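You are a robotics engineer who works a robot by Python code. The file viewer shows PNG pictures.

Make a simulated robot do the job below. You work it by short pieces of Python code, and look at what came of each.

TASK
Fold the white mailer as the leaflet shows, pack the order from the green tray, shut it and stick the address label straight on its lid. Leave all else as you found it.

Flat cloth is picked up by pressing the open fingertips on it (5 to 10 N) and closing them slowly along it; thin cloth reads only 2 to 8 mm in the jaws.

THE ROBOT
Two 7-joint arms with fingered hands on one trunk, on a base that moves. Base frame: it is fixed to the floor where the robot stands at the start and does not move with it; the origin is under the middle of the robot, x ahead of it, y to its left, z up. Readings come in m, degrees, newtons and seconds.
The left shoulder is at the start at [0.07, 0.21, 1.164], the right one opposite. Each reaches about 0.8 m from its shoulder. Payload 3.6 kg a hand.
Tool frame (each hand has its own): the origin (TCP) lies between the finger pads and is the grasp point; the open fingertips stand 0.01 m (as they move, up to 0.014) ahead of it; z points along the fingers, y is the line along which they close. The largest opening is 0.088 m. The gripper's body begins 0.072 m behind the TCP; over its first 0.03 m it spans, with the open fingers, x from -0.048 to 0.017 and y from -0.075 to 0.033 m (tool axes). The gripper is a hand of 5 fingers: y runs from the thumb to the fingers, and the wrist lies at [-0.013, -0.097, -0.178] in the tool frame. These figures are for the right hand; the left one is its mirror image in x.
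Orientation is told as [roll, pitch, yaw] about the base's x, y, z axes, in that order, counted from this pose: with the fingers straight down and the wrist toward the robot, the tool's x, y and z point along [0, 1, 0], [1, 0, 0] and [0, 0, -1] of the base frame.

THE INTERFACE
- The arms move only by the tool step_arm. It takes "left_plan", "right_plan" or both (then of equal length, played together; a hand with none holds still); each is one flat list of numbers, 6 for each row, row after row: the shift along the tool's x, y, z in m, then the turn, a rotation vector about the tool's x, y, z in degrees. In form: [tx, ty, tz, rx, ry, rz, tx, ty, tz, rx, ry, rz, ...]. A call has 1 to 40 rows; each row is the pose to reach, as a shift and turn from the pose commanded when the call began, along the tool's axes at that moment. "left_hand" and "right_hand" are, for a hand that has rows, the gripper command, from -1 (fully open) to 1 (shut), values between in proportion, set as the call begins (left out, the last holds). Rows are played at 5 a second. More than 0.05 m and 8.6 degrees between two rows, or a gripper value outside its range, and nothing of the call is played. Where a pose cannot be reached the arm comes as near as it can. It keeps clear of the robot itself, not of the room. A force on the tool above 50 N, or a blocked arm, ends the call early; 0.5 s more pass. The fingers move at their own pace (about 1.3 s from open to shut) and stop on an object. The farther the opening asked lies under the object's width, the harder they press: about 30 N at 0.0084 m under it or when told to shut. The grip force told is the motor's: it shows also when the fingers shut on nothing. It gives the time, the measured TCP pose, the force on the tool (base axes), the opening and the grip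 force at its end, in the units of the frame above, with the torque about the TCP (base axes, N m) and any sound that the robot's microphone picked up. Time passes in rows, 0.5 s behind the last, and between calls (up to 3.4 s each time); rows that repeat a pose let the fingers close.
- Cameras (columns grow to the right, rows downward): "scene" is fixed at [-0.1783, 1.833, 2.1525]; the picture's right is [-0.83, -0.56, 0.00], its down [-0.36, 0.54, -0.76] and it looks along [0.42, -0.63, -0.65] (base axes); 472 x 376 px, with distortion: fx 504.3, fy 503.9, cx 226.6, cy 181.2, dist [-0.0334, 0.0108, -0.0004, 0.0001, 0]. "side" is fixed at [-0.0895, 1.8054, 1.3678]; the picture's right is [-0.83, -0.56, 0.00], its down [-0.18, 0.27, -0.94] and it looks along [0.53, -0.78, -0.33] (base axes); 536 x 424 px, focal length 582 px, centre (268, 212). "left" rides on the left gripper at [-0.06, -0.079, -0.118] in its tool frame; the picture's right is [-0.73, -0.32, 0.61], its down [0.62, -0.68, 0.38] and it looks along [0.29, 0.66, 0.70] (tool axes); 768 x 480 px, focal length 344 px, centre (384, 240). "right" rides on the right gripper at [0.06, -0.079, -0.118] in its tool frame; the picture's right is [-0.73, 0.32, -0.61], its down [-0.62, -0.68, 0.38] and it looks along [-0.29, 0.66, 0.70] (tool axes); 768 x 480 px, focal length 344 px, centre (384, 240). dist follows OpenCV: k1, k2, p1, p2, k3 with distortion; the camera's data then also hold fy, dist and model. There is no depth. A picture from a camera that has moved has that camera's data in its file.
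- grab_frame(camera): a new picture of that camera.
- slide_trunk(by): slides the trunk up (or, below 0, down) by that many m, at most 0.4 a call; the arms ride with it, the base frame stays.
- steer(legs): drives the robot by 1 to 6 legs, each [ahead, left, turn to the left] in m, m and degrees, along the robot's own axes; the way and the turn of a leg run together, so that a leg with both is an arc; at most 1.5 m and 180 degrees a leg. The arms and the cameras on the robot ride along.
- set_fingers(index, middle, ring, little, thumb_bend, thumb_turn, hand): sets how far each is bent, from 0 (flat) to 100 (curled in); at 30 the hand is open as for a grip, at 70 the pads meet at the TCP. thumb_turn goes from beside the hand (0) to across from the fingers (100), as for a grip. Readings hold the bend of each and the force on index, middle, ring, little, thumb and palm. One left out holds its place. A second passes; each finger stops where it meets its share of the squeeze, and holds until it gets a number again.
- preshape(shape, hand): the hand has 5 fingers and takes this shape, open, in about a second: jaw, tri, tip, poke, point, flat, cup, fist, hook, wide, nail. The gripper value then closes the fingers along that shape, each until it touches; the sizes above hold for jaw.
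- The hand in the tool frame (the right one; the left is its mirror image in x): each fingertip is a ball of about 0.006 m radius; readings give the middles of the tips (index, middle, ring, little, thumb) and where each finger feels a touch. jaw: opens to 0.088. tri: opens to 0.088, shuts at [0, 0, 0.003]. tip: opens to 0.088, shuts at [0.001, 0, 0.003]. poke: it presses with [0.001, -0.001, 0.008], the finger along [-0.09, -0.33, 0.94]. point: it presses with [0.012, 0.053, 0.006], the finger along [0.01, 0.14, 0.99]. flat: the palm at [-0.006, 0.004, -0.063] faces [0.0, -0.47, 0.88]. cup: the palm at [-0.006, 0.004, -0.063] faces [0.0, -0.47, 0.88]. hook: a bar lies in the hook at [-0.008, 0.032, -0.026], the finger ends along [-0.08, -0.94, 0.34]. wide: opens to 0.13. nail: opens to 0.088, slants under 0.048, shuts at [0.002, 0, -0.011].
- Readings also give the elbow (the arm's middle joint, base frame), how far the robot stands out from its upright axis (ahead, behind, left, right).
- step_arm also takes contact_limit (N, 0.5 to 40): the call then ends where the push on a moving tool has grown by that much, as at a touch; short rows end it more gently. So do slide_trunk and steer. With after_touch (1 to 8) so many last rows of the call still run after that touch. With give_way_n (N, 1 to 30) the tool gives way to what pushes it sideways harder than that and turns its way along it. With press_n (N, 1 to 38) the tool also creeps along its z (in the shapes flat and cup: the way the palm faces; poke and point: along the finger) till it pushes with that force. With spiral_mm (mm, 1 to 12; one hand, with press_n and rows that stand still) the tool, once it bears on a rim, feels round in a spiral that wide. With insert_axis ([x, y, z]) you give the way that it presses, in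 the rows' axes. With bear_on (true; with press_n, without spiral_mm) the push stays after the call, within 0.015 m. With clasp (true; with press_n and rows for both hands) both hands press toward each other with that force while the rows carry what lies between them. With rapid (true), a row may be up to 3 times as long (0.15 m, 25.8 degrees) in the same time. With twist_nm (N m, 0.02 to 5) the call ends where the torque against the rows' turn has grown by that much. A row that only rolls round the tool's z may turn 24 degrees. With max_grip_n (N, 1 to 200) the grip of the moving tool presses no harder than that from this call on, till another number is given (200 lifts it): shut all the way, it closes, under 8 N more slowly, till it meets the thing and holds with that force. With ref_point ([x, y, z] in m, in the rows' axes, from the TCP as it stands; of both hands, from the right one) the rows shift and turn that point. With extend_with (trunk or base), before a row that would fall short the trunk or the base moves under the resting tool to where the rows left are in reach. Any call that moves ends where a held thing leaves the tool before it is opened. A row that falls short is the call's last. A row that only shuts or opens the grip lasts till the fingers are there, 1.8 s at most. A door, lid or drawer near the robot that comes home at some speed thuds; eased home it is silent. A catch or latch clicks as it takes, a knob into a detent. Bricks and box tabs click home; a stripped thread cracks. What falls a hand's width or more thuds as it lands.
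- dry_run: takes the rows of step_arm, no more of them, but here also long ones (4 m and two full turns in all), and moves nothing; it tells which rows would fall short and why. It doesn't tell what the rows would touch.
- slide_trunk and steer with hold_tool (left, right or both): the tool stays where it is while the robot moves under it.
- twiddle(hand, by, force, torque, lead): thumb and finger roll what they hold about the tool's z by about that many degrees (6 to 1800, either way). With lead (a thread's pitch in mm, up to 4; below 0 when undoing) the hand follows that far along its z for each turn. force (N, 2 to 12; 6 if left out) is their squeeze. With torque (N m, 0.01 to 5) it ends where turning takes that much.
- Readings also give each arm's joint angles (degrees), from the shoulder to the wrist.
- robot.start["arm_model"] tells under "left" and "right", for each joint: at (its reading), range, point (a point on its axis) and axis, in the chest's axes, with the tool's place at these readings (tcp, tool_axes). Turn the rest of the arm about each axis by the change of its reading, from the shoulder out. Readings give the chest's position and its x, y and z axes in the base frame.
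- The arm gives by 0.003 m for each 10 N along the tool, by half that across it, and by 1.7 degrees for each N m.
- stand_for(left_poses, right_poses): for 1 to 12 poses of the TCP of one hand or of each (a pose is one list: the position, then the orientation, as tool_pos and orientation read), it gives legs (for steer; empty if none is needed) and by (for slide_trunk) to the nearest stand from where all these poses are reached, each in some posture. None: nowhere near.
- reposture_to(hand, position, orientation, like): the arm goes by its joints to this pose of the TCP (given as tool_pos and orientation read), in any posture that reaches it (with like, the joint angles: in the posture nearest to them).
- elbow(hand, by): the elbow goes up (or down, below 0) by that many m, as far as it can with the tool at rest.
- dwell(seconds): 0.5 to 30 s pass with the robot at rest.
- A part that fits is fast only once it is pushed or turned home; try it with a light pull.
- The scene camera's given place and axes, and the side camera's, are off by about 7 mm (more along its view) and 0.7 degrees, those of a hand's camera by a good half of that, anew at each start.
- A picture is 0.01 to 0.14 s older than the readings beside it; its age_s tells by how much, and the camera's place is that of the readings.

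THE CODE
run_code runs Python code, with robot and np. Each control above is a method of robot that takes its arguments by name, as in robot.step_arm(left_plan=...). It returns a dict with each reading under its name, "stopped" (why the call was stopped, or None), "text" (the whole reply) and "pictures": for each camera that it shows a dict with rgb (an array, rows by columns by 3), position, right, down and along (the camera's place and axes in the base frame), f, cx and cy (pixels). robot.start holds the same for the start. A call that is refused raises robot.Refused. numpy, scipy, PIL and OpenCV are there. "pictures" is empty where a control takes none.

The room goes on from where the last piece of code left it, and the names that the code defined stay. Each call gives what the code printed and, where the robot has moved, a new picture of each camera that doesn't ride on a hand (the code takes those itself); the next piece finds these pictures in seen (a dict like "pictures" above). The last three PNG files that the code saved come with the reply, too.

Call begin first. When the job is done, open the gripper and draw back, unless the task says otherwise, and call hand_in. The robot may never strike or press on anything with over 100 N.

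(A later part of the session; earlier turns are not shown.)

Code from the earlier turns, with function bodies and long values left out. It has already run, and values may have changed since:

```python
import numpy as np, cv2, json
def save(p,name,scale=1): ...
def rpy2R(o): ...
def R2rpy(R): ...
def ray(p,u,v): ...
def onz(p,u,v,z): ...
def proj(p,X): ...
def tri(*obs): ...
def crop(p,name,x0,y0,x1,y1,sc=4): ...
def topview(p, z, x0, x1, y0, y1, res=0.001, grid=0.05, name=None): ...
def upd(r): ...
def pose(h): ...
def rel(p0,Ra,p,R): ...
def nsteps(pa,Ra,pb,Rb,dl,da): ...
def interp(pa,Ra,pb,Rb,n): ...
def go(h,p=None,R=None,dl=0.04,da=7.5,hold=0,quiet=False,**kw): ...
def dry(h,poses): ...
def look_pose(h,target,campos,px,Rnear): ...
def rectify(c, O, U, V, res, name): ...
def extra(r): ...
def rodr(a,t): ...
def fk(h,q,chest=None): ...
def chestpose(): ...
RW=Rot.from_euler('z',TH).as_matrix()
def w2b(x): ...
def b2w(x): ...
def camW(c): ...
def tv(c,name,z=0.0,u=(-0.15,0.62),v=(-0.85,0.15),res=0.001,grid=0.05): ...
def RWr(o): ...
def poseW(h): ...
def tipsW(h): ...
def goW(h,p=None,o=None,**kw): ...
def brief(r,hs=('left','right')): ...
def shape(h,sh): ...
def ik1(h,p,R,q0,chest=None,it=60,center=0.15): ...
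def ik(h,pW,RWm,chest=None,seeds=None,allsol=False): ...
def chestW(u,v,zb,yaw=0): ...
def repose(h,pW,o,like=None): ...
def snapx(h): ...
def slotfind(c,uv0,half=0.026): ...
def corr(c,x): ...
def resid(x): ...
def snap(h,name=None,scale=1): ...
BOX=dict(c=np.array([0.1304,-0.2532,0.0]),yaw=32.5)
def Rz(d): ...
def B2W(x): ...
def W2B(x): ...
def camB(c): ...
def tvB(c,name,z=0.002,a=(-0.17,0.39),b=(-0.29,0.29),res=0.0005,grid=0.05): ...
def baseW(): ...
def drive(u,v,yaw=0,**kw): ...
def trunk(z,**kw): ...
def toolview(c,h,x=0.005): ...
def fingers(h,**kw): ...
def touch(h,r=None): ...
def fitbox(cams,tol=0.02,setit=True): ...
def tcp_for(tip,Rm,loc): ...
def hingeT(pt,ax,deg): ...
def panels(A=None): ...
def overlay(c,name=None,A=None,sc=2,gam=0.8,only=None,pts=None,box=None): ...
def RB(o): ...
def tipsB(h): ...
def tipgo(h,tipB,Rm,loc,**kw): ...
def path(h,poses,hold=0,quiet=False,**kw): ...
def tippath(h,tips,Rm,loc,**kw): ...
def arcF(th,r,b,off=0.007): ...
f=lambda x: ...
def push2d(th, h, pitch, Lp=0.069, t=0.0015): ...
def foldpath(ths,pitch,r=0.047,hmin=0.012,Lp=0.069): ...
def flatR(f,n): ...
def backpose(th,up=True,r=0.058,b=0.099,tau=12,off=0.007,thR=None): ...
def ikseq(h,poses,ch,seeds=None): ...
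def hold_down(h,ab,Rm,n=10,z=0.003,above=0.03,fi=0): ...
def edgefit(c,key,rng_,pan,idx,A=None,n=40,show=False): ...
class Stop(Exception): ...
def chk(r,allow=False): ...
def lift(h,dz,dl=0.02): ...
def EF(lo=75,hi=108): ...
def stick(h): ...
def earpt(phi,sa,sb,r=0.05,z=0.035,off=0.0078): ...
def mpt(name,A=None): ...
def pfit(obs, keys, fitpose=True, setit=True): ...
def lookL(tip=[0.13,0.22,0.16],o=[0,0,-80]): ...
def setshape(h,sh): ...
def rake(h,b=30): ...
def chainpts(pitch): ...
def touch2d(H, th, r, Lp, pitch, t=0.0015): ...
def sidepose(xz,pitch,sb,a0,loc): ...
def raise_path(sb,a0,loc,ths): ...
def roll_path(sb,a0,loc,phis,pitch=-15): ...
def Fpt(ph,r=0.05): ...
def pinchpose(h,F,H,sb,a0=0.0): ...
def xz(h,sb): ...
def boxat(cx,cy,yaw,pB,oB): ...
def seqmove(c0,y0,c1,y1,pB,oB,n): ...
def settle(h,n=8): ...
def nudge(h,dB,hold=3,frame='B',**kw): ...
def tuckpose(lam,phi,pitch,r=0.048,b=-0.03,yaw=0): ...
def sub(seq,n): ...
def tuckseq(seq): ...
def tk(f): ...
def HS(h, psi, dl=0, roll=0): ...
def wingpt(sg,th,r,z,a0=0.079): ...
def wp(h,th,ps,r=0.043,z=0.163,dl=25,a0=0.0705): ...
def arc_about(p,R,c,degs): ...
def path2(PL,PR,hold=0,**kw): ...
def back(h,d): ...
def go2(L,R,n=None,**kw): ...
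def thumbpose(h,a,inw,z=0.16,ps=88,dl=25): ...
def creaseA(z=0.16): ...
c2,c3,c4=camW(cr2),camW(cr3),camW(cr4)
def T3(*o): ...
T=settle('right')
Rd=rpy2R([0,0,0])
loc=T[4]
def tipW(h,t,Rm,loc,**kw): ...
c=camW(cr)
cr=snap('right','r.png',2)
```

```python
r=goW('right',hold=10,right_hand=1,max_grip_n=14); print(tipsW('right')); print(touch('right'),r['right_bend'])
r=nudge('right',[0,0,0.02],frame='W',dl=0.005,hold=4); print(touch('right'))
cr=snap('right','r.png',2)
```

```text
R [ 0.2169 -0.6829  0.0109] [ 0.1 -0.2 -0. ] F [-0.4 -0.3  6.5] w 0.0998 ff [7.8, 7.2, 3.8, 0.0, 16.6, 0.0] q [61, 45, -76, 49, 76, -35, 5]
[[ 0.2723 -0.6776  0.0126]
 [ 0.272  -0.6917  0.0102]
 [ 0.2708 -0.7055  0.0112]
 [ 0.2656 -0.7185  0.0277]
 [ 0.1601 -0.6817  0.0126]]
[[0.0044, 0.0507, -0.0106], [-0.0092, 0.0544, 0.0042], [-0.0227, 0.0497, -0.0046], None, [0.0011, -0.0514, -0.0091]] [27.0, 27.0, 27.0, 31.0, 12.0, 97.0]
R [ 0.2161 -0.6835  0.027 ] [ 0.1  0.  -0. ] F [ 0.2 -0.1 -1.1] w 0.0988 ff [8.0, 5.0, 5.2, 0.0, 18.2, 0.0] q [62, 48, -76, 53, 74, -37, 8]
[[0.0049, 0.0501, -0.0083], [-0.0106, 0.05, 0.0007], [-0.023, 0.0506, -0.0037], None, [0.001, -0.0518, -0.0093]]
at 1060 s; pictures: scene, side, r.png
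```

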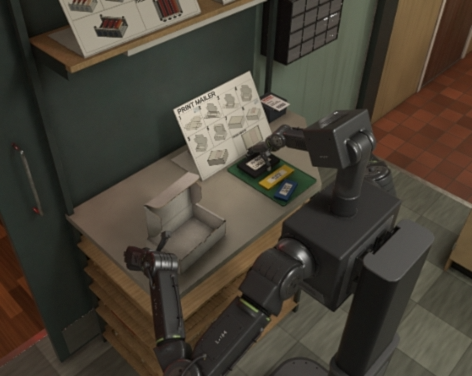

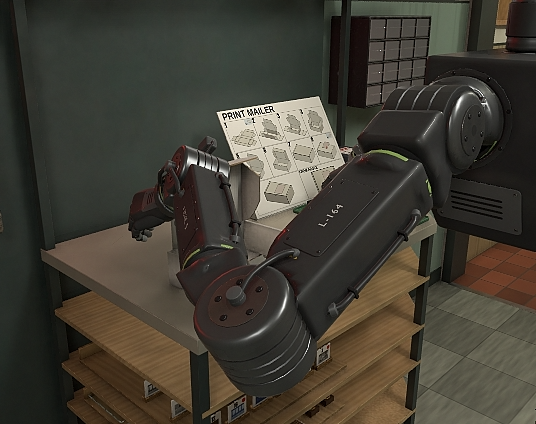

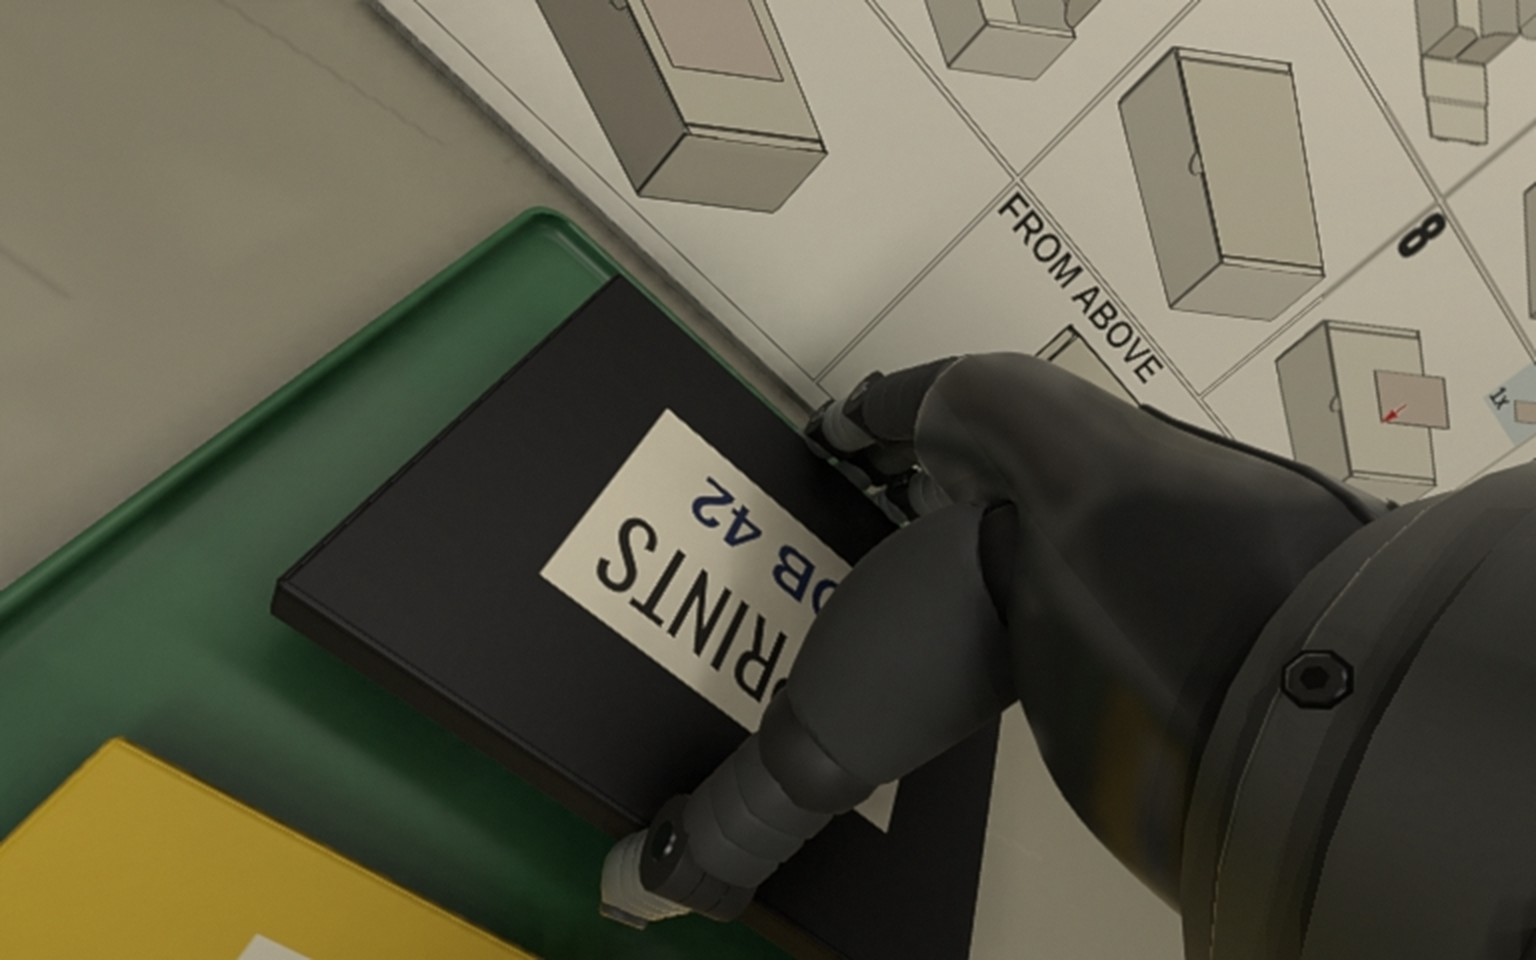

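```python
def camT(c,h):
    p,R=pose(h); d=dict(c); d['position']=R.T@(c['position']-p)
    for k in('right','down','along'): d[k]=R.T@c[k]
    return d
ct=camT(cr,'right')
print([np.round(onz(ct,u/2,v/2,-0.009),4) for u,v in [(620,275),(279,577)]])
seq=[(np.array([0.20,-0.68,0.105]),Rd),(np.array([0.10,-0.56,0.11]),rpy2R([0,-3,4])),(np.array([0.065,-0.46,0.11]),rpy2R([0,-6,6]))]
print(dry('right',[(w2b(p),RW@R) for p,R in seq])['text'][:300])
r=path('right',sub([poseW('right')]+seq,5),hold=2); print(touch('right'))
cr=snap('right'); overlay(cr,'o.png',sc=2,only=['lid','WL','WR','K','R','F','L','tuck']); cl=snap('left'); overlay(cl,'l.png',sc=2,only=['lid','WL','WR','K','R','F','L','tuck']);
```

```text
[array([ 0.0704,  0.0456, -0.009 ]), array([ 0.075 , -0.0507, -0.009 ])]
every row is in reach
right fingertips at the last pose, as now bent (base frame): [[0.534, 0.697, 0.967], [0.532, 0.682, 0.965], [0.53, 0.669, 0.967], [0.523, 0.657, 0.981], [0.424, 0.701, 0.957]]
R [ 0.0662 -0.4573  0.111 ] [ 0.3 -5.8  5.8] F [-0.6 -0.6 -1.8] w 0.097 ff [7.1, 4.5, 6.9, 0.0, 18.4, 0.0] q [60, 58, -78, 123, 31, -66, 67]
[[0.0046, 0.0486, -0.0073], [-0.0098, 0.0491, 0.0027], [-0.0231, 0.0473, -0.0031], None, [0.001, -0.0522, -0.0084]]
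at 1064 s; pictures: scene, side, o.png, l.png
```

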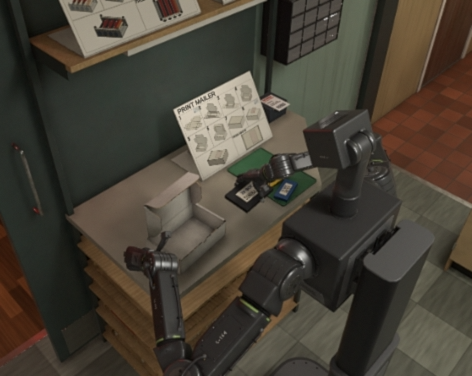

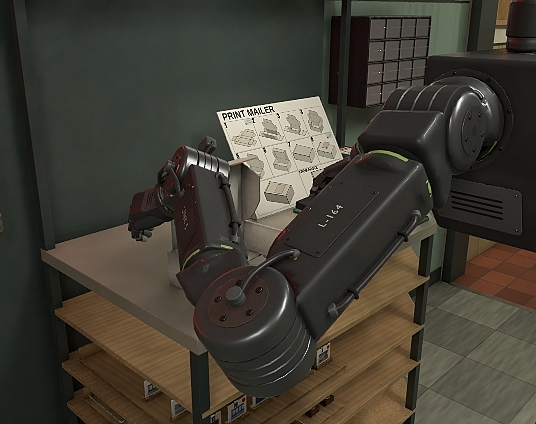

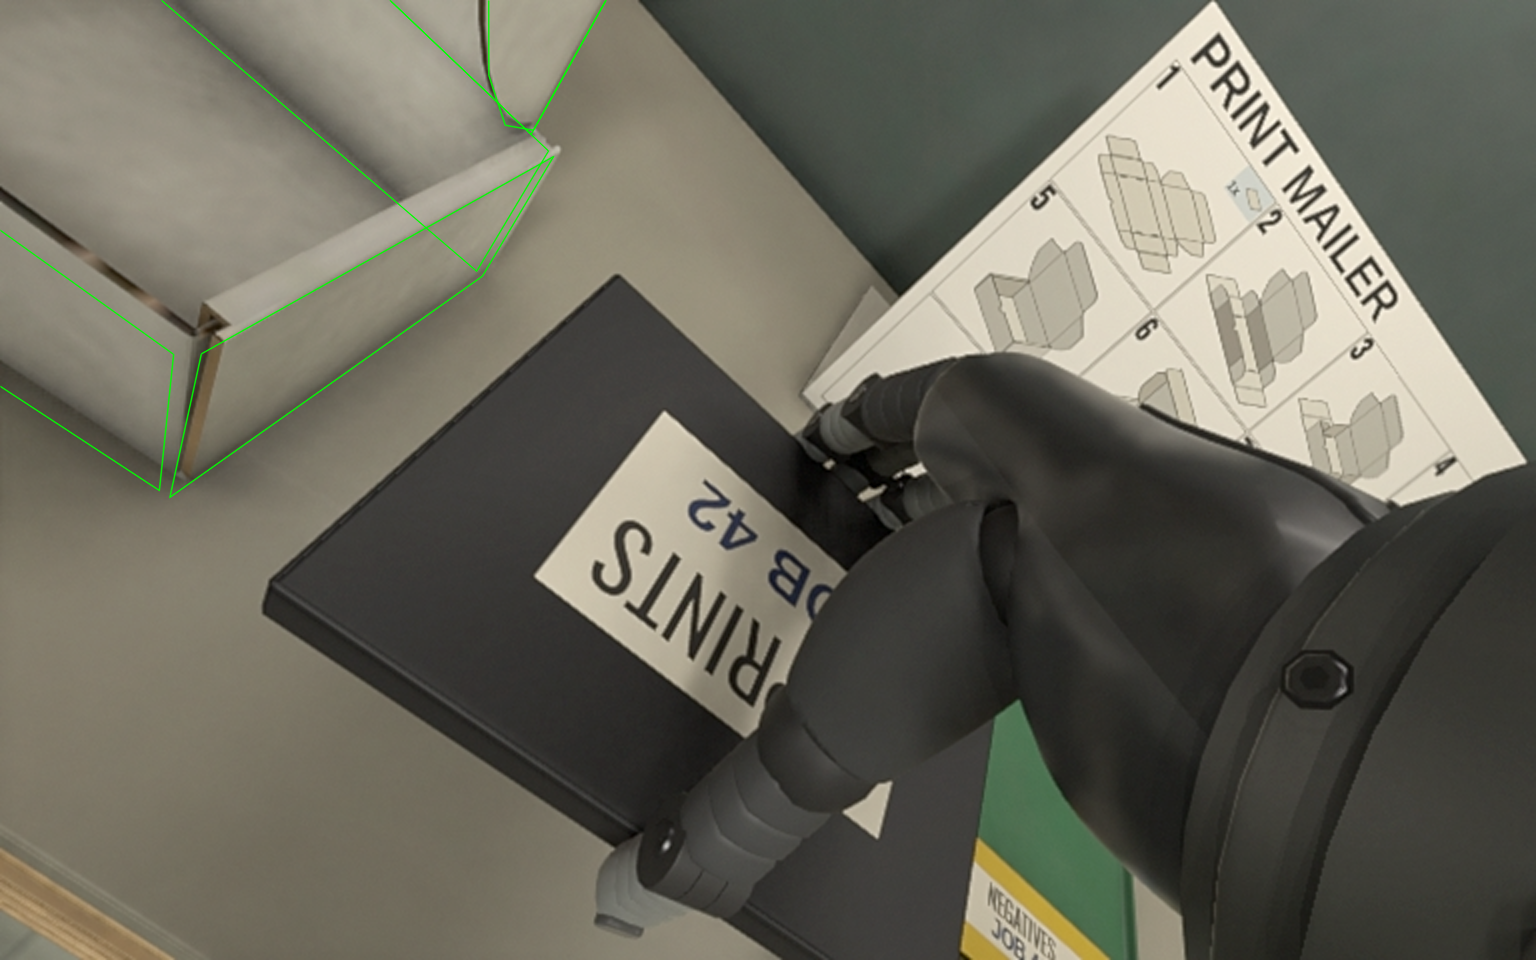

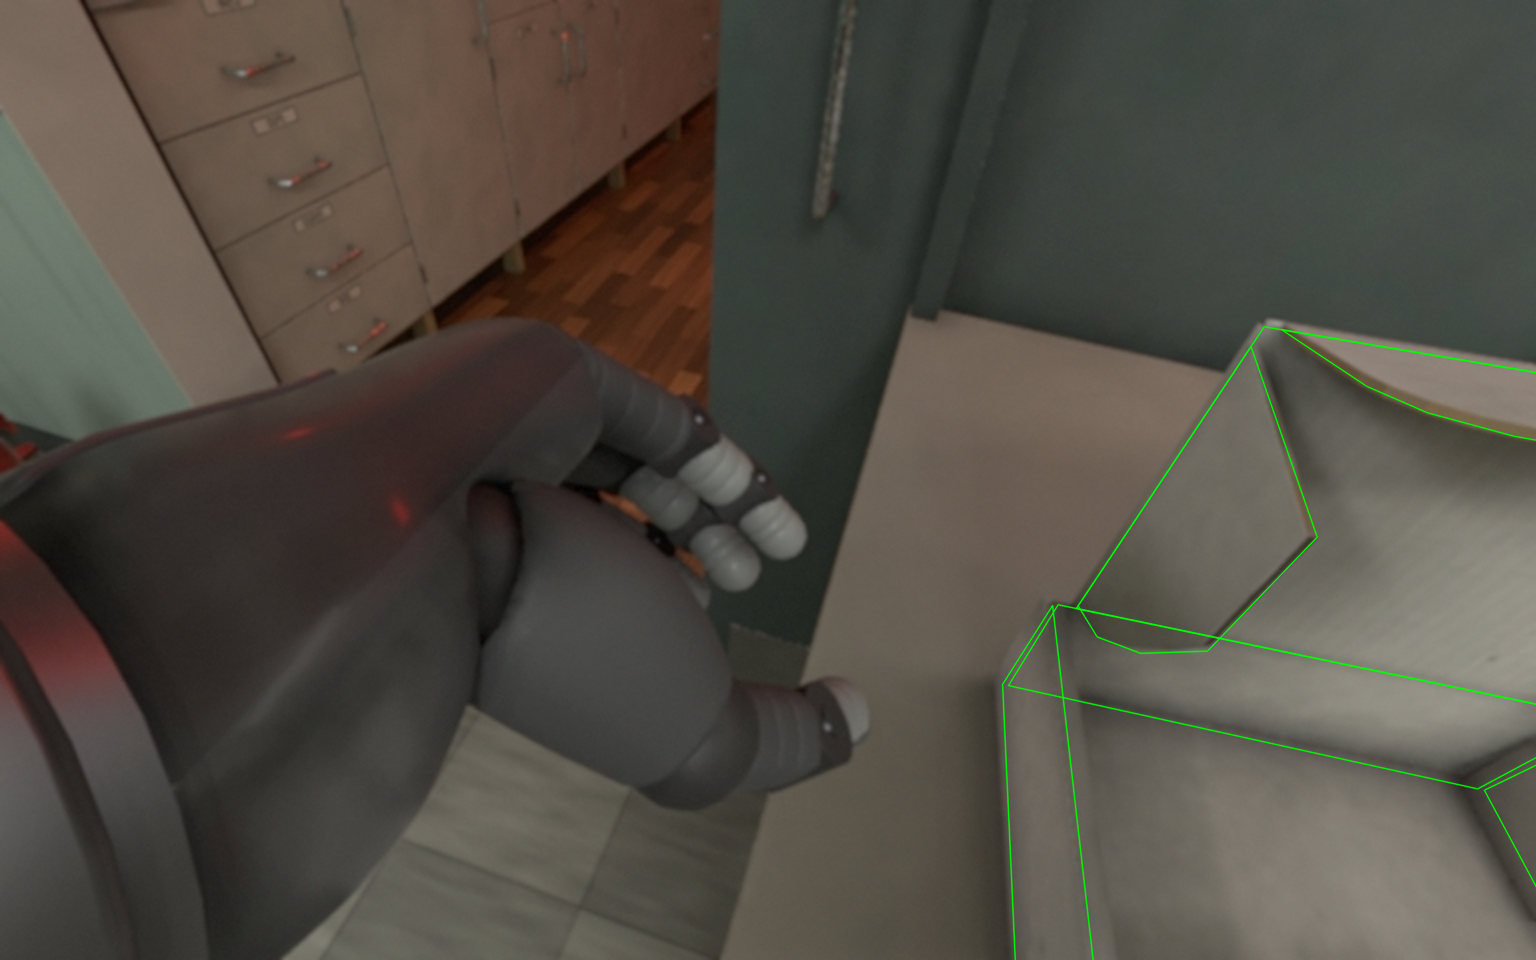

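```python
BOX.update(c=np.array([0.1165,-0.2125,0]),yaw=5.6)
seq=[(B2W([-0.065,-0.13,0.103]),RB([0,-6,1])),(B2W([-0.055,0.0,0.099]),RB([0,-4,1])),(B2W([0.001,0.0,0.094]),RB([0,0,1]))]
d=dry('right',[(w2b(p),RW@R) for p,R in seq+[(B2W([0.001,0.0,0.01]),RB([0,0,1]))]])['text']; print(d[:300])
assert d.startswith('every')
r=chk(path('right',sub([poseW('right')]+seq,4),hold=1)); print(touch('right'), tipsB('right'))
cr=snap('right'); overlay(cr,'o.png',sc=2,only=['lid','WL','K','F','L']); cl=snap('left','l.png',1.5)
r=goW('right',B2W([0.001,0.0,0.03]),RB([0,0,1]),dl=0.005,contact_limit=3); print(touch('right'))
cr=snap('right','r.png',1.5)
```

```text
every row is in reach
right fingertips at the last pose, as now bent (base frame): [[0.627, 0.929, 0.859], [0.625, 0.915, 0.856], [0.623, 0.901, 0.858], [0.618, 0.889, 0.874], [0.515, 0.932, 0.86]]
R [ 0.1168 -0.2155  0.0909] [-0.4  0.1  6.7] F [-0.9 -0.1 -1. ] w 0.0967 ff [7.3, 3.9, 6.2, 0.0, 17.0, 0.0] q [82, 10, -102, 86, 44, -68, 83]
[[0.0056, 0.0491, -0.007], [-0.009, 0.0492, 0.0015], [-0.0227, 0.0481, -0.004], None, [0.0003, -0.0533, -0.0069]] [[ 0.0531  0.0034  0.0922]
 [ 0.0531 -0.0099  0.0892]
 [ 0.0521 -0.0246  0.0914]
 [ 0.0495 -0.0375  0.1078]
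 [-0.0573 -0.0046  0.0929]]
R [ 0.1181 -0.2119  0.0309] [-0.2 -0.3  6.6] F [-0.4  0.  -1.7] w 0.0962 ff [7.3, 4.1, 6.2, 0.0, 17.3, 0.1] q [76, 8, -105, 80, 38, -63, 86]
[[0.005, 0.0488, -0.0063], [-0.009, 0.0487, 0.0019], [-0.0226, 0.0484, -0.0033], None, [0.0014, -0.0528, -0.0064]]
at 1071 s; pictures: scene, side, o.png, l.png, r.png
```

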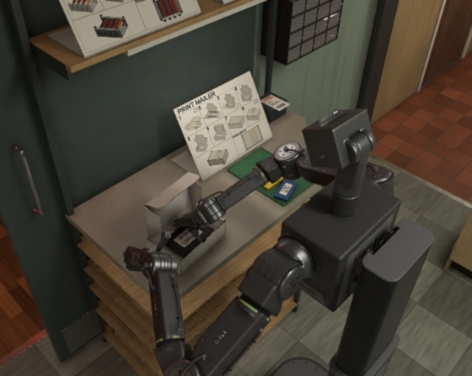

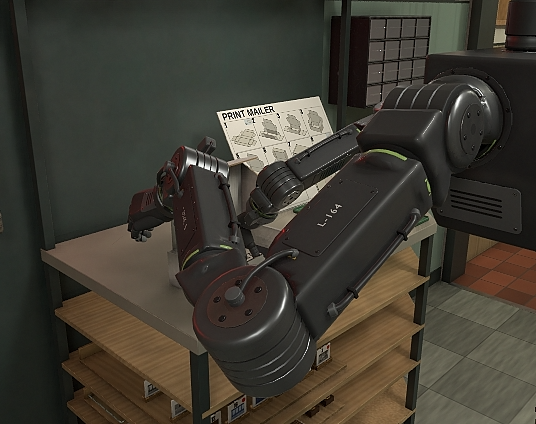

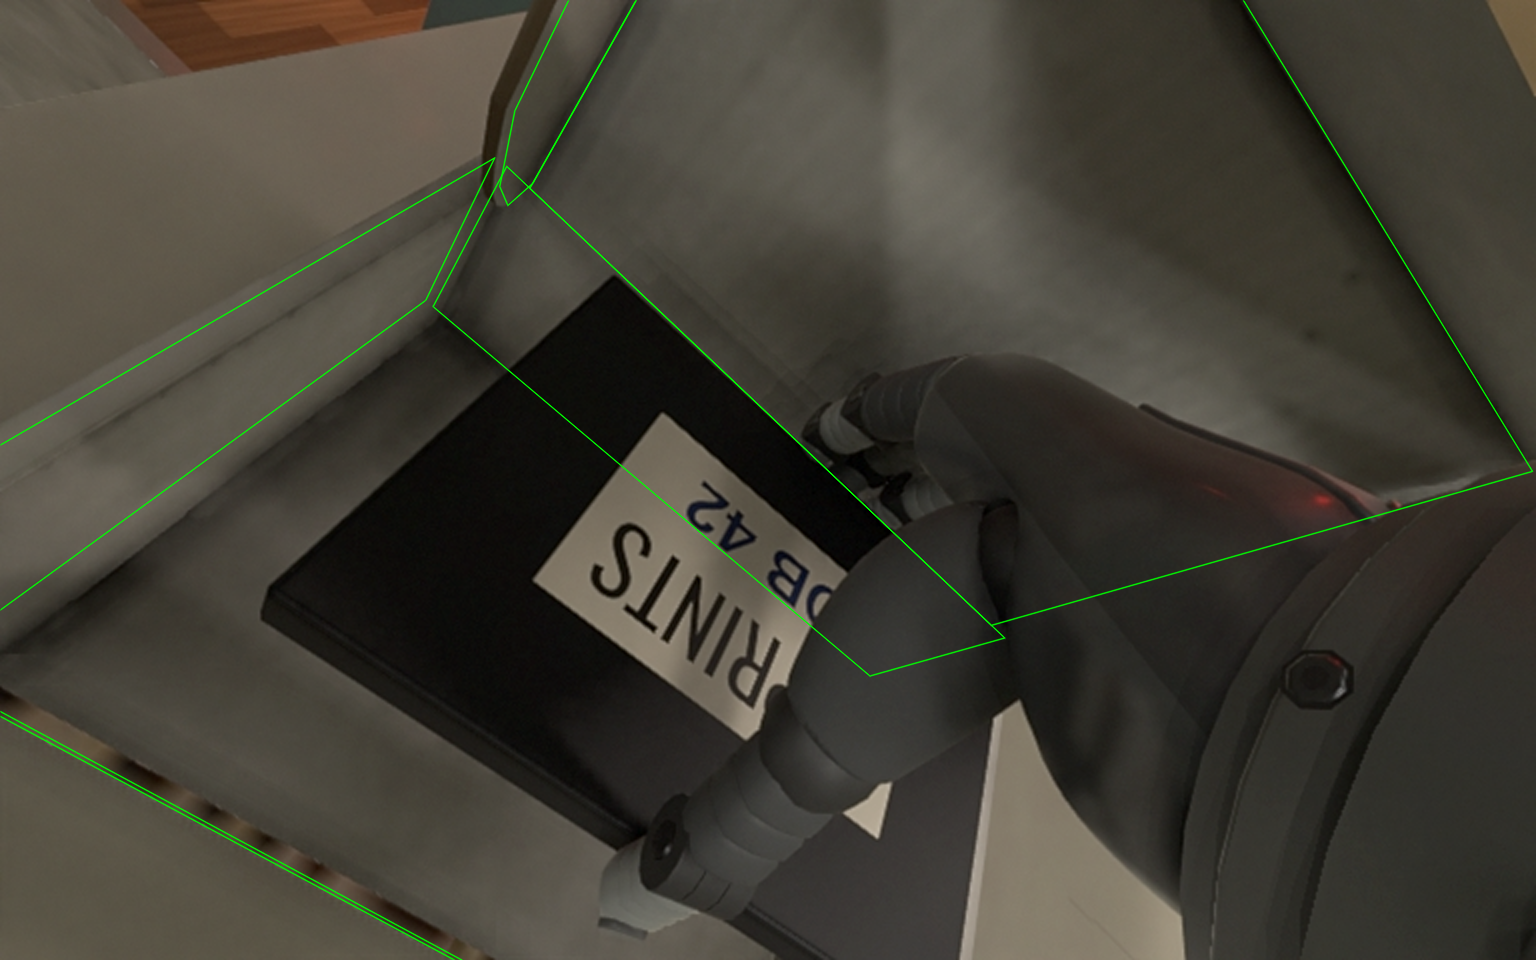

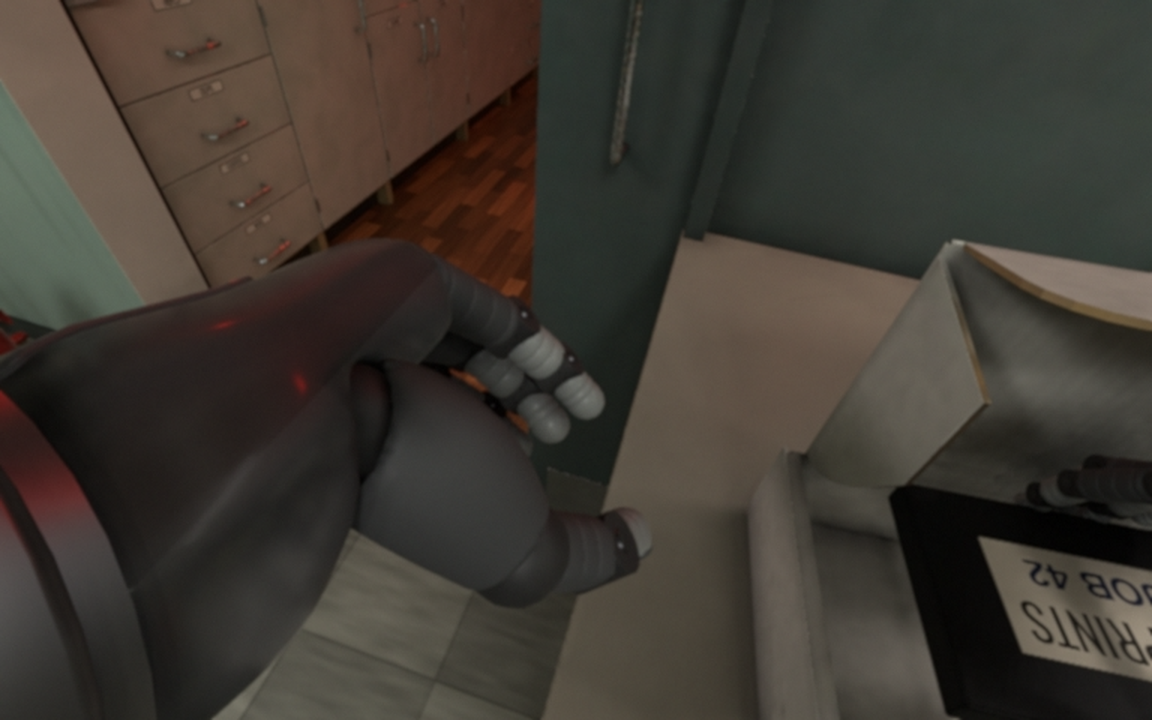

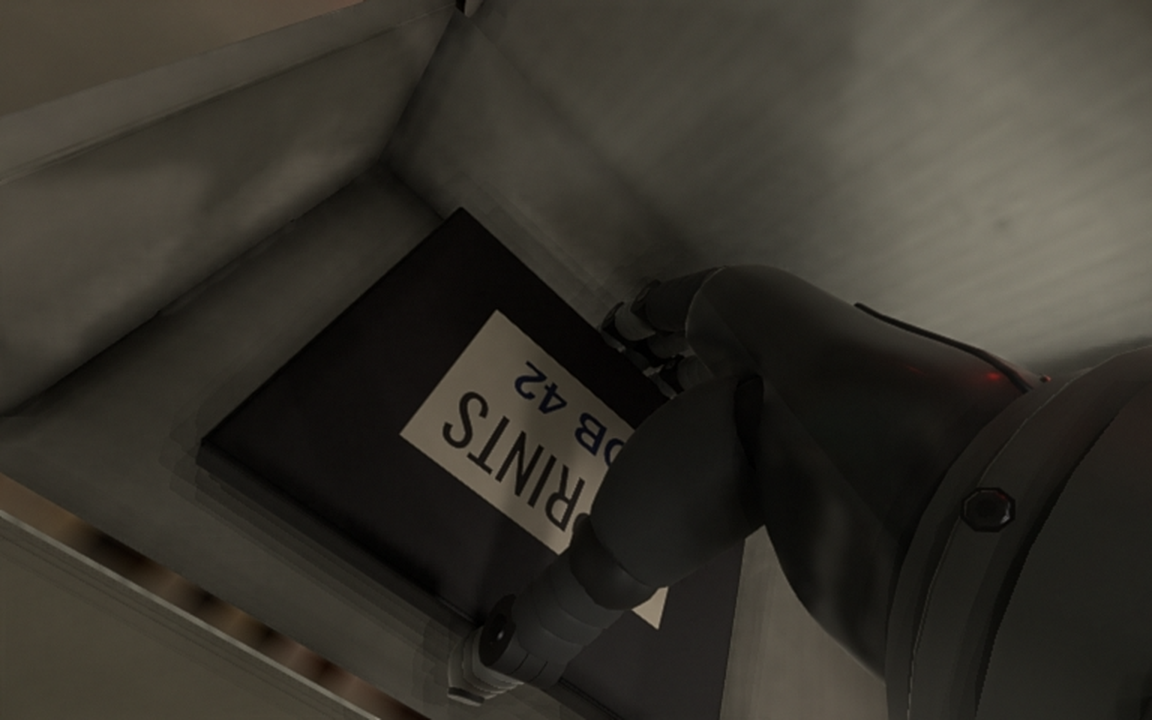

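```python
r=goW('right',B2W([0.004,0.0,0.006]),RB([0,0,1]),dl=0.003,contact_limit=3); print(touch('right'))
r=goW('right',hold=6,right_hand=-0.66); print(touch('right'),tipsB('right'))
r=nudge('right',[0,0,0.03],dl=0.008,hold=0); print(touch('right'))
r=goW('right',B2W([0.002,0.0,0.092]),RB([0,0,1]),dl=0.015,right_hand=-0.3)
r=goW('right',B2W([-0.05,-0.03,0.105]),RB([0,-4,3]),dl=0.02,hold=1)
cr=snap('right'); overlay(cr,'o.png',sc=2,only=['lid','WL','K','F','L'],gam=0.6);
```

```text
R [ 0.1196 -0.2123  0.0109] [0.2 0.  6.6] F [-0.3  0.5 -0.2] w 0.0985 ff [8.4, 4.0, 6.4, 0.0, 18.8, 0.1] q [73, 7, -105, 77, 37, -61, 85]
  >> stopped in row 9 (right hand): the force on the tool changed by as much as was asked; the commanded pose now lies on the row's line, as far along as the tool got
[[0.0065, 0.049, -0.0076], [-0.0095, 0.0487, 0.0023], [-0.0235, 0.0479, -0.0033], None, [0.0007, -0.0531, -0.0084]]
R [ 0.1196 -0.212   0.0111] [0.2 0.1 6.6] F [ 0.6 -0.3 -0.3] w 0.107 ff [0.0, 0.0, 0.0, 0.1, 0.5, 0.0] q [73, 7, -105, 77, 37, -61, 85]
[None, None, None, None, [0.0002, -0.0538, -0.0066]] [[ 0.062   0.0069  0.014 ]
 [ 0.0628 -0.007   0.0126]
 [ 0.0653 -0.0221  0.0171]
 [ 0.0613 -0.0343  0.0348]
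 [-0.0568 -0.001   0.0147]]
R [ 0.1194 -0.2118  0.0436] [0.3 0.2 6.7] F [-0.8 -0.2  0.5] w 0.1069 ff [0.1, 0.0, 0.1, 0.0, 0.0, 0.0] q [76, 8, -103, 81, 39, -64, 84]
[None, None, None, None, [0.0002, -0.0538, -0.0066]]
R [ 0.1181 -0.2132  0.0888] [-0.2 -0.2  6.6] F [ 0.5 -0.5 -0.5] w 0.0793 ff [0.0, 0.0, 0.0, 0.0, 0.0, 0.0] q [81, 10, -101, 86, 43, -68, 83]
R [ 0.07   -0.2458  0.1042] [ 0.1 -4.   8.5] F [-0.1  0.1  0.4] w 0.0792 ff [0.0, 0.1, 0.0, 0.0, 0.0, 0.0] q [85, 18, -106, 106, 37, -72, 94]
at 1080 s; pictures: scene, side, o.png
```

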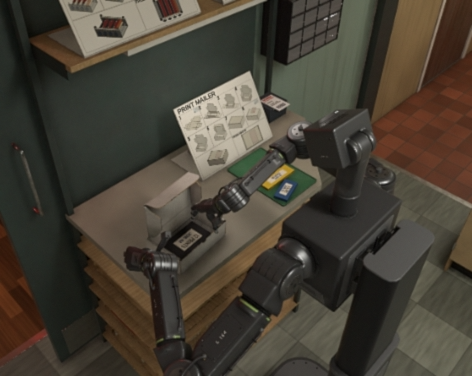

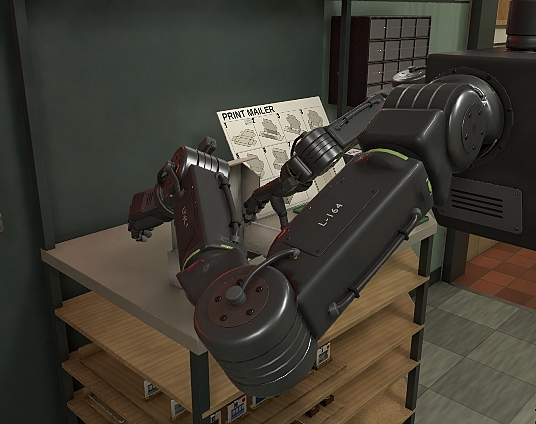

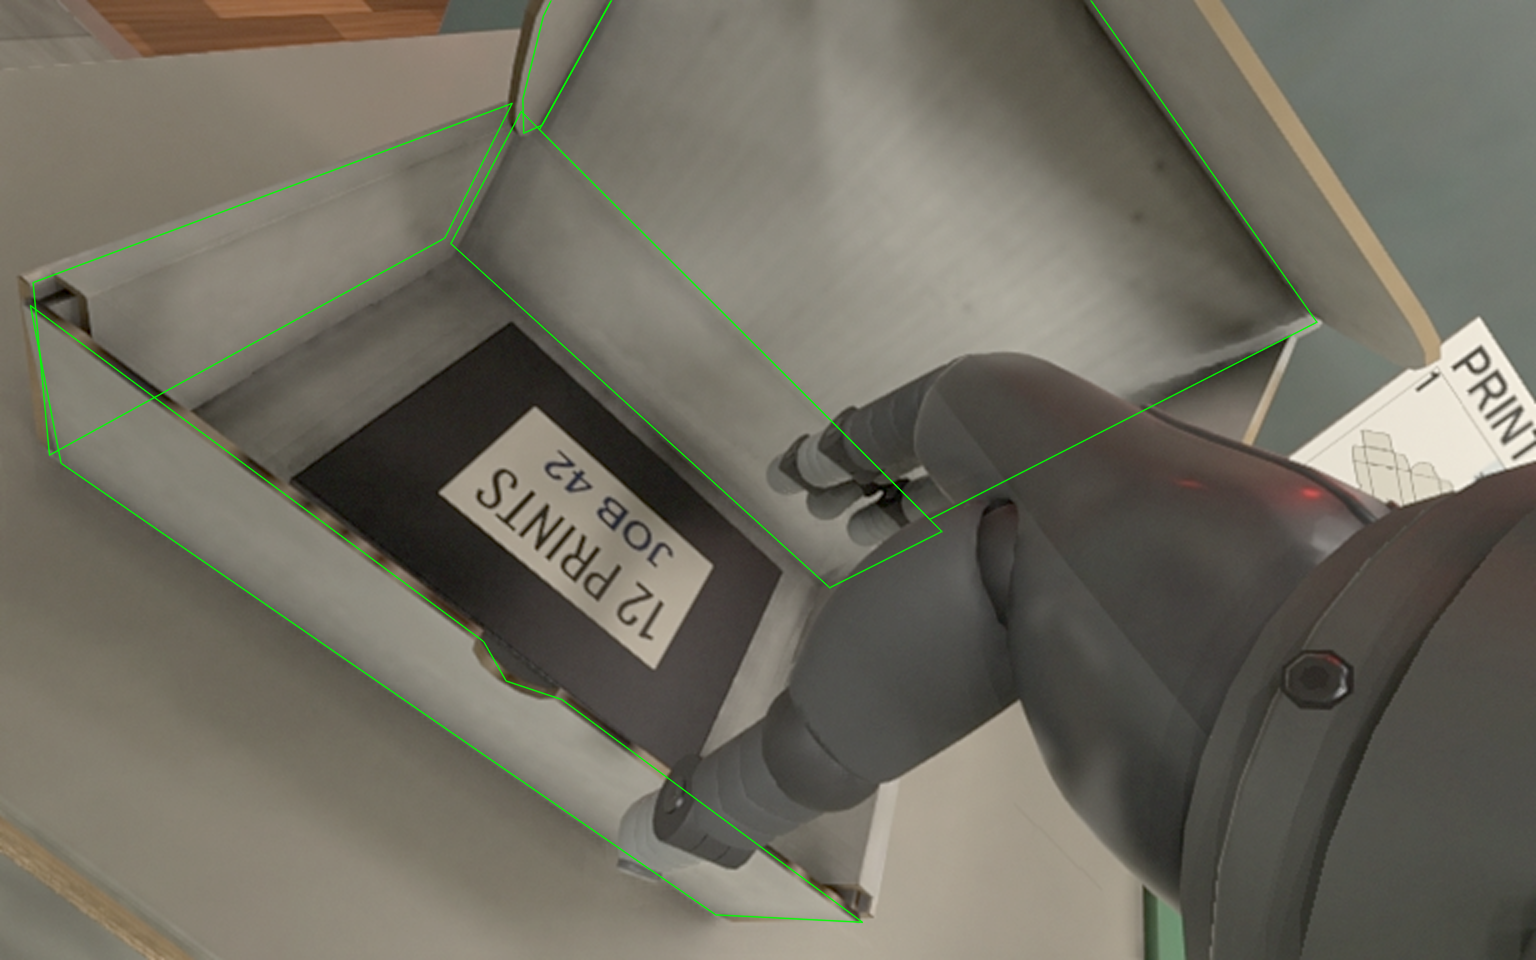

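```python
cb=camB(cr); print([np.round(onz(cb,u/2,v/2,0.018),4) for u,v in [(512,322),(783,574),(290,480)]])
seq=[(B2W([-0.065,-0.15,0.11]),RB([0,-6,1])),(np.array([0.08,-0.50,0.12]),rpy2R([0,-4,4])),(np.array([0.11,-0.70,0.12]),rpy2R([0,0,0]))]
r=chk(path('right',sub([poseW('right')]+seq,4),hold=1))
setshape('right','jaw')
cr=snap('right','r.png',2)
```

```text
[array([0.0499, 0.071 , 0.018 ]), array([ 0.0461, -0.0783,  0.018 ]), array([-0.0509,  0.0736,  0.018 ])]
R [ 0.1101 -0.7002  0.1212] [ 0.   0.1 -0.1] F [-0.4  0.2 -0.1] w 0.0792 ff [0.0, 0.0, 0.1, 0.0, 0.0, 0.1] q [96, 74, -115, 93, 72, -36, 30]
right jaw [30.0, 31.0, 30.0, 34.0, 30.0, 97.0] [[0.0048, 0.0494, 0.0023], [-0.0089, 0.0496, 0.0029], [-0.0229, 0.0507, 0.0], [-0.0348, 0.0453, -0.0152], [-0.0005, -0.0505, 0.0009]]
at 1086 s; pictures: scene, side, r.png
```

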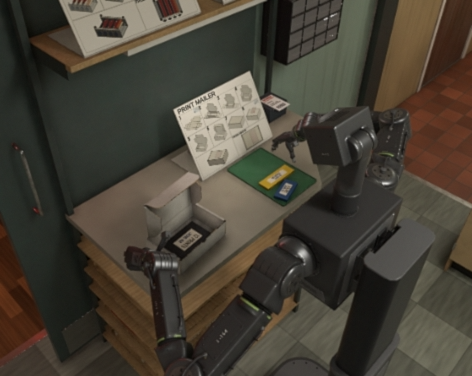

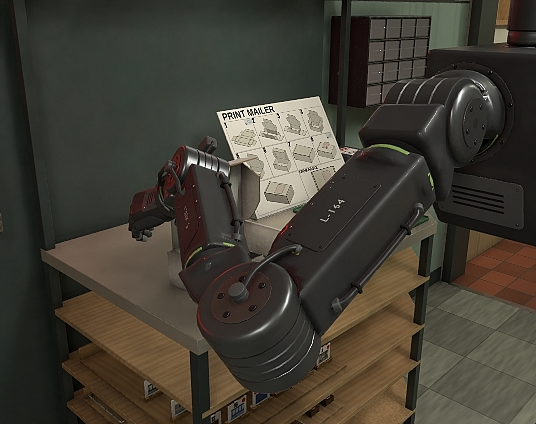

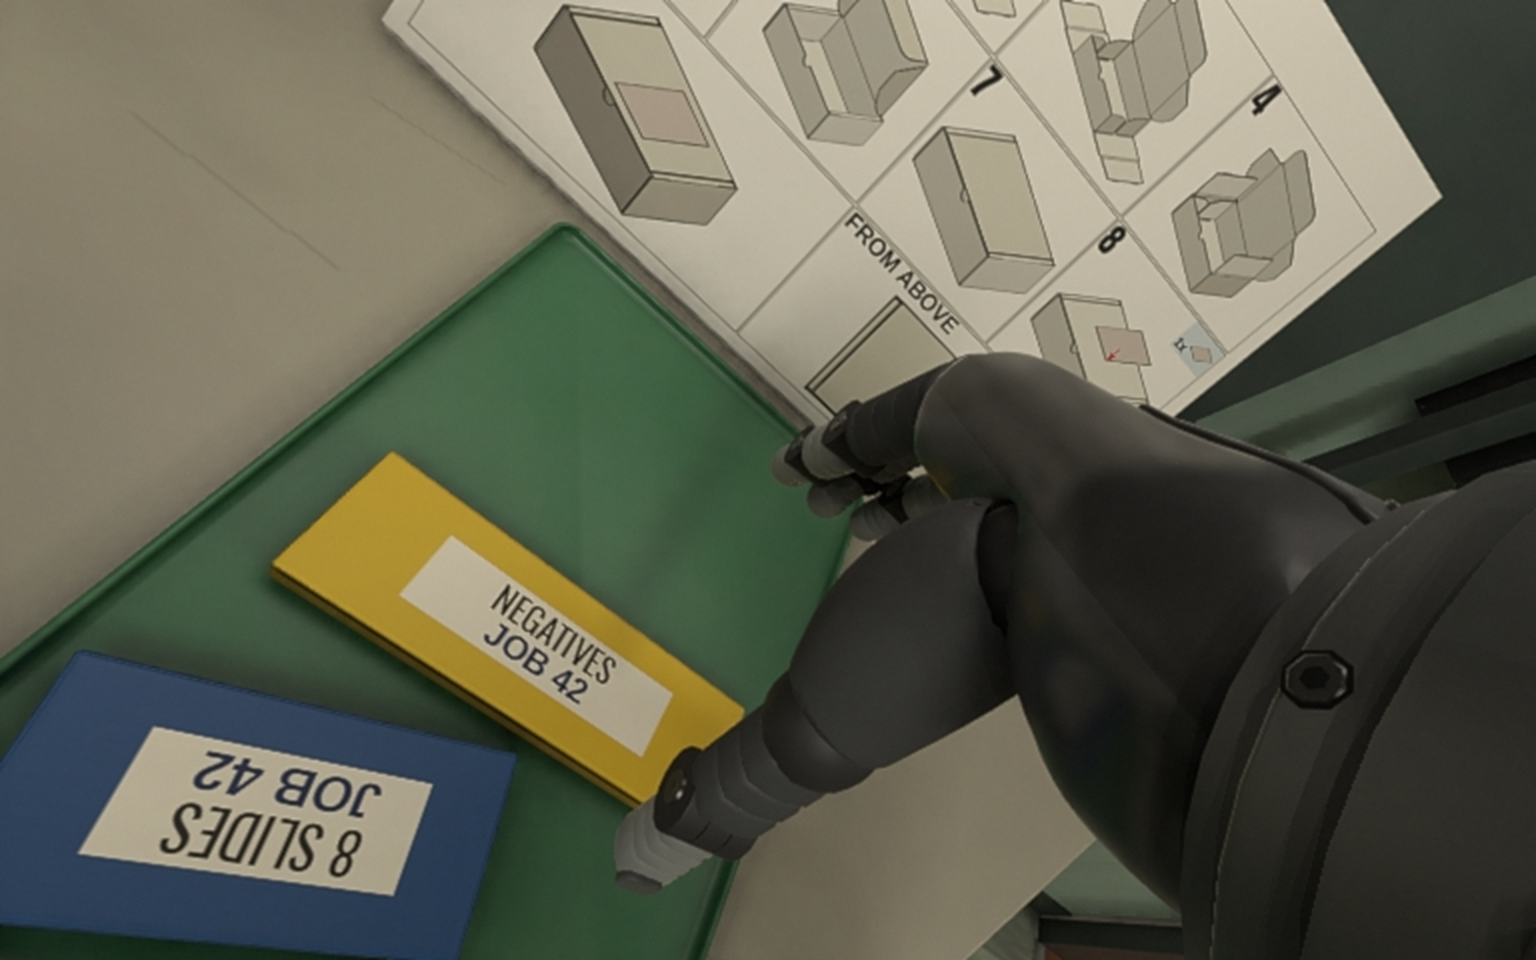

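```python
c=camW(cr); M={}
for n,(u,v),z in [('yBL',(392,452),.0145),('yFL',(273,564),.0145),('yBR',(744,710),.0145),('yF2',(620,788),.0145),('bBL',(79,650),.018),('bBR',(517,755),.018)]:
    M[n]=onz(c,u/2,v/2,z); print(n,np.round(M[n],4))
yf=(M['yFL'][0]+M['yF2'][0])/2; yv=(M['yBL'][1]+M['yBR'][1])/2; print(yf,yv)
r=goW('right',hold=5,right_hand=-0.42,quiet=True); T=settle('right'); loc=T[4]
r=tipW('right',[yf-0.008,yv+0.011,0.035],Rd,loc,dl=0.02,hold=2); print(tipsW('right')[[0,1,4]])
cr=snap('right','r1.png',1.5)
r=tipW('right',[yf-0.0075,yv+0.011,0.0095],Rd,loc,dl=0.003,hold=2,contact_limit=3); print(tipsW('right')[[0,1,4]]); print(touch('right'))
cr=snap('right','r.png',1.5)
```

```text
yBL [ 0.1424 -0.6079  0.0145]
yFL [ 0.0932 -0.6079  0.0145]
yBR [ 0.1421 -0.7678  0.0145]
yF2 [ 0.0928 -0.7344  0.0145]
bBL [ 0.053  -0.5928  0.018 ]
bBR [ 0.0838 -0.6971  0.018 ]
0.09297636473779929 -0.6878804124827685
right [42.0, 42.0, 42.0, 41.0, 42.0, 99.0] [[0.005, 0.0373, 0.0039], [-0.0086, 0.0366, 0.0028], [-0.023, 0.0382, -0.0001], [-0.036, 0.0392, -0.0121], [0.0004, -0.0382, 0.0034]]
R [ 0.1207 -0.6782  0.0396] [0.  0.1 0. ] F [0.7 0.2 0.1] w 0.0629 ff [0.0, 0.0, 0.0, 0.1, 0.1, 0.1] q [84, 66, -115, 86, 61, -26, 43]
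[[ 0.158  -0.6732  0.0356]
 [ 0.1573 -0.6868  0.0367]
 [ 0.0825 -0.6778  0.0363]]
R [ 0.123  -0.6766  0.0258] [-0.   0.2 -0. ] F [0.6 0.  0.1] w 0.0613 ff [0.0, 0.1, 0.0, 0.0, 0.2, 0.0] q [82, 64, -115, 84, 60, -25, 44]
  >> stopped in row 7 (right hand): the force on the tool changed by as much as was asked; the commanded pose now lies on the row's line, as far along as the tool got
[[ 0.1602 -0.6716  0.0218]
 [ 0.1596 -0.6852  0.0229]
 [ 0.0846 -0.6768  0.0233]]
[None, None, None, None, [0.0002, -0.0538, -0.0066]]
at 1093 s; pictures: scene, side, r1.png, r.png
```

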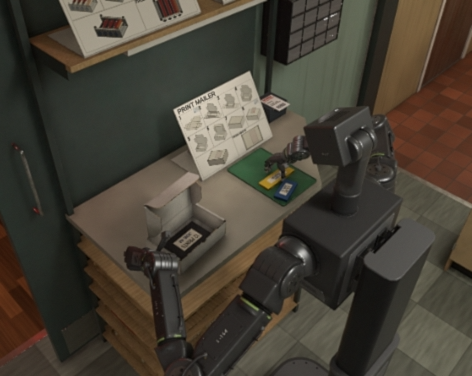

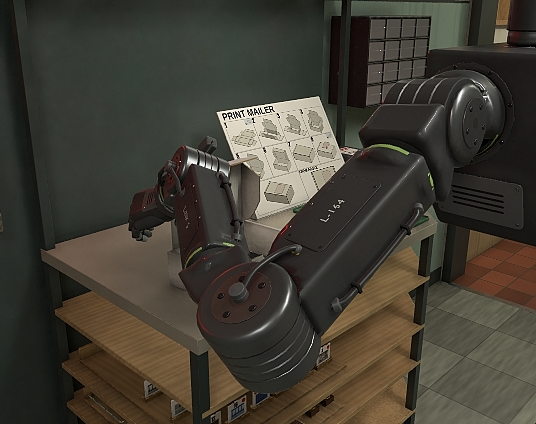

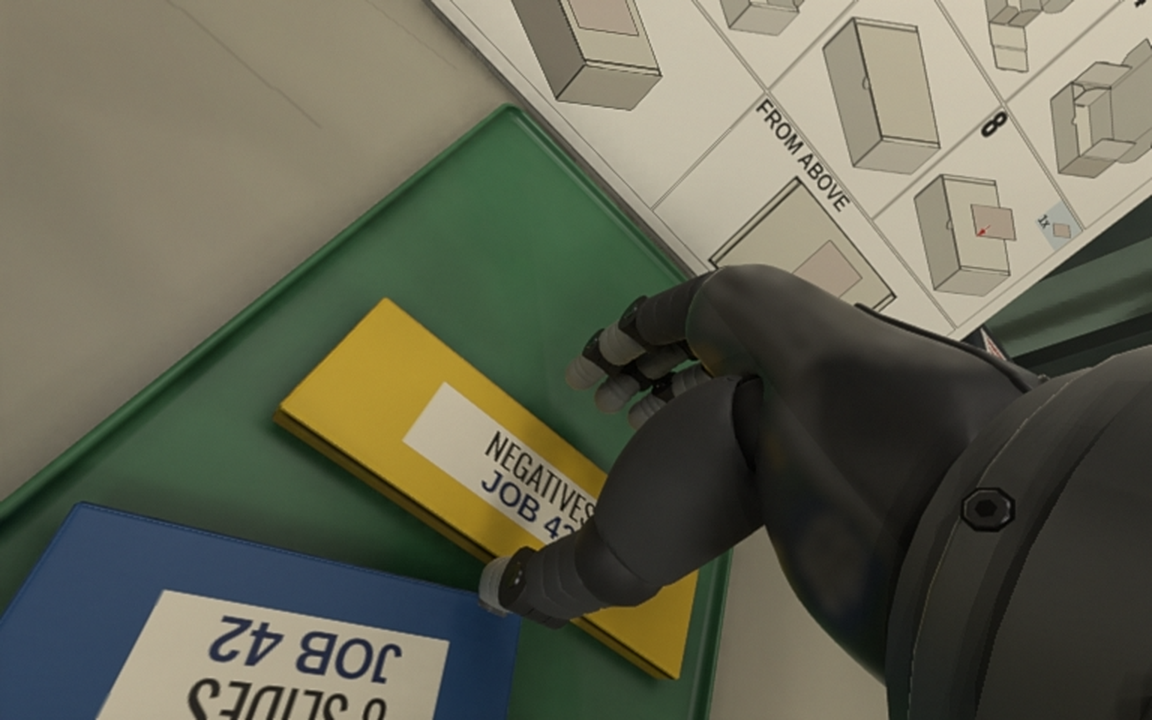

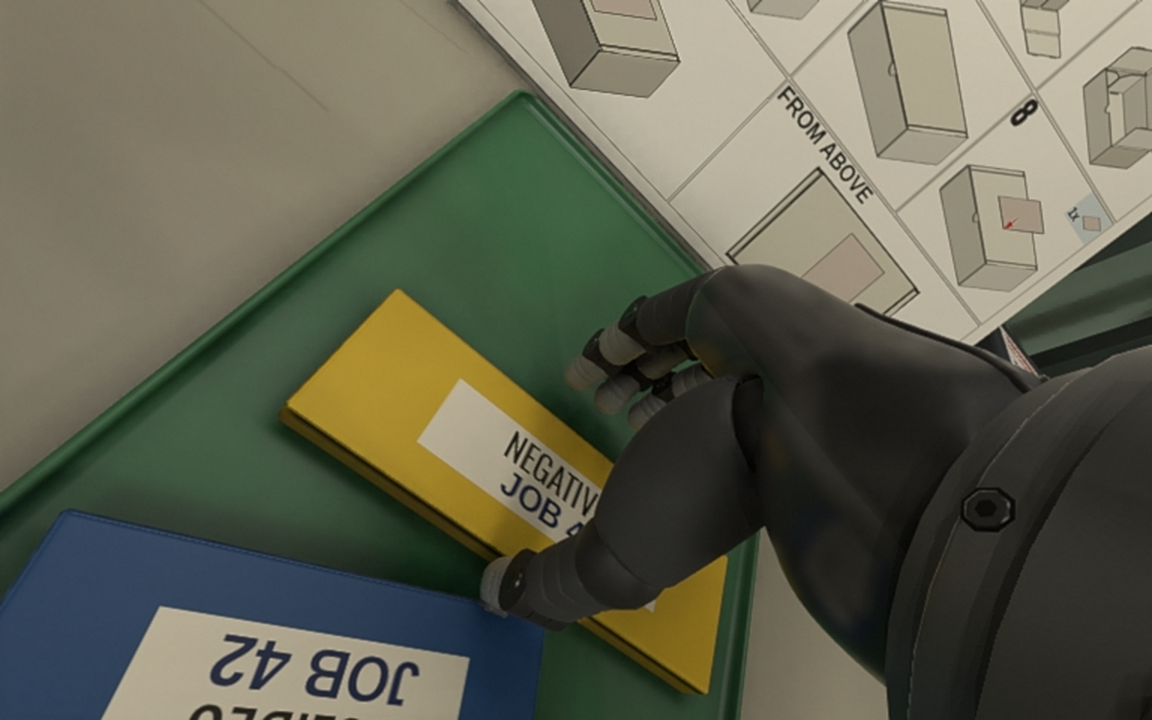

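```python
r=tipW('right',[yf-0.0045,yv+0.014,0.024],Rd,loc,dl=0.003,hold=1,quiet=True)
r=tipW('right',[yf-0.0045,yv+0.014,0.010],Rd,loc,dl=0.002,hold=2,contact_limit=4); print(tipsW('right')[[0,1,4]]); print(touch('right'))
cr=snap('right','r.png',1.5)
```

```text
R [ 0.1272 -0.674   0.0151] [0.1 0.5 0.2] F [-1.2  0.6 -0.1] w 0.0638 ff [0.0, 0.1, 0.1, 0.0, 0.1, 0.0] q [80, 62, -114, 82, 60, -24, 44]
[[ 0.1644 -0.6688  0.0109]
 [ 0.1638 -0.6824  0.012 ]
 [ 0.0893 -0.6745  0.0115]]
[None, None, None, None, [0.0002, -0.0538, -0.0066]]
at 1096 s; pictures: scene, side, r.png
```

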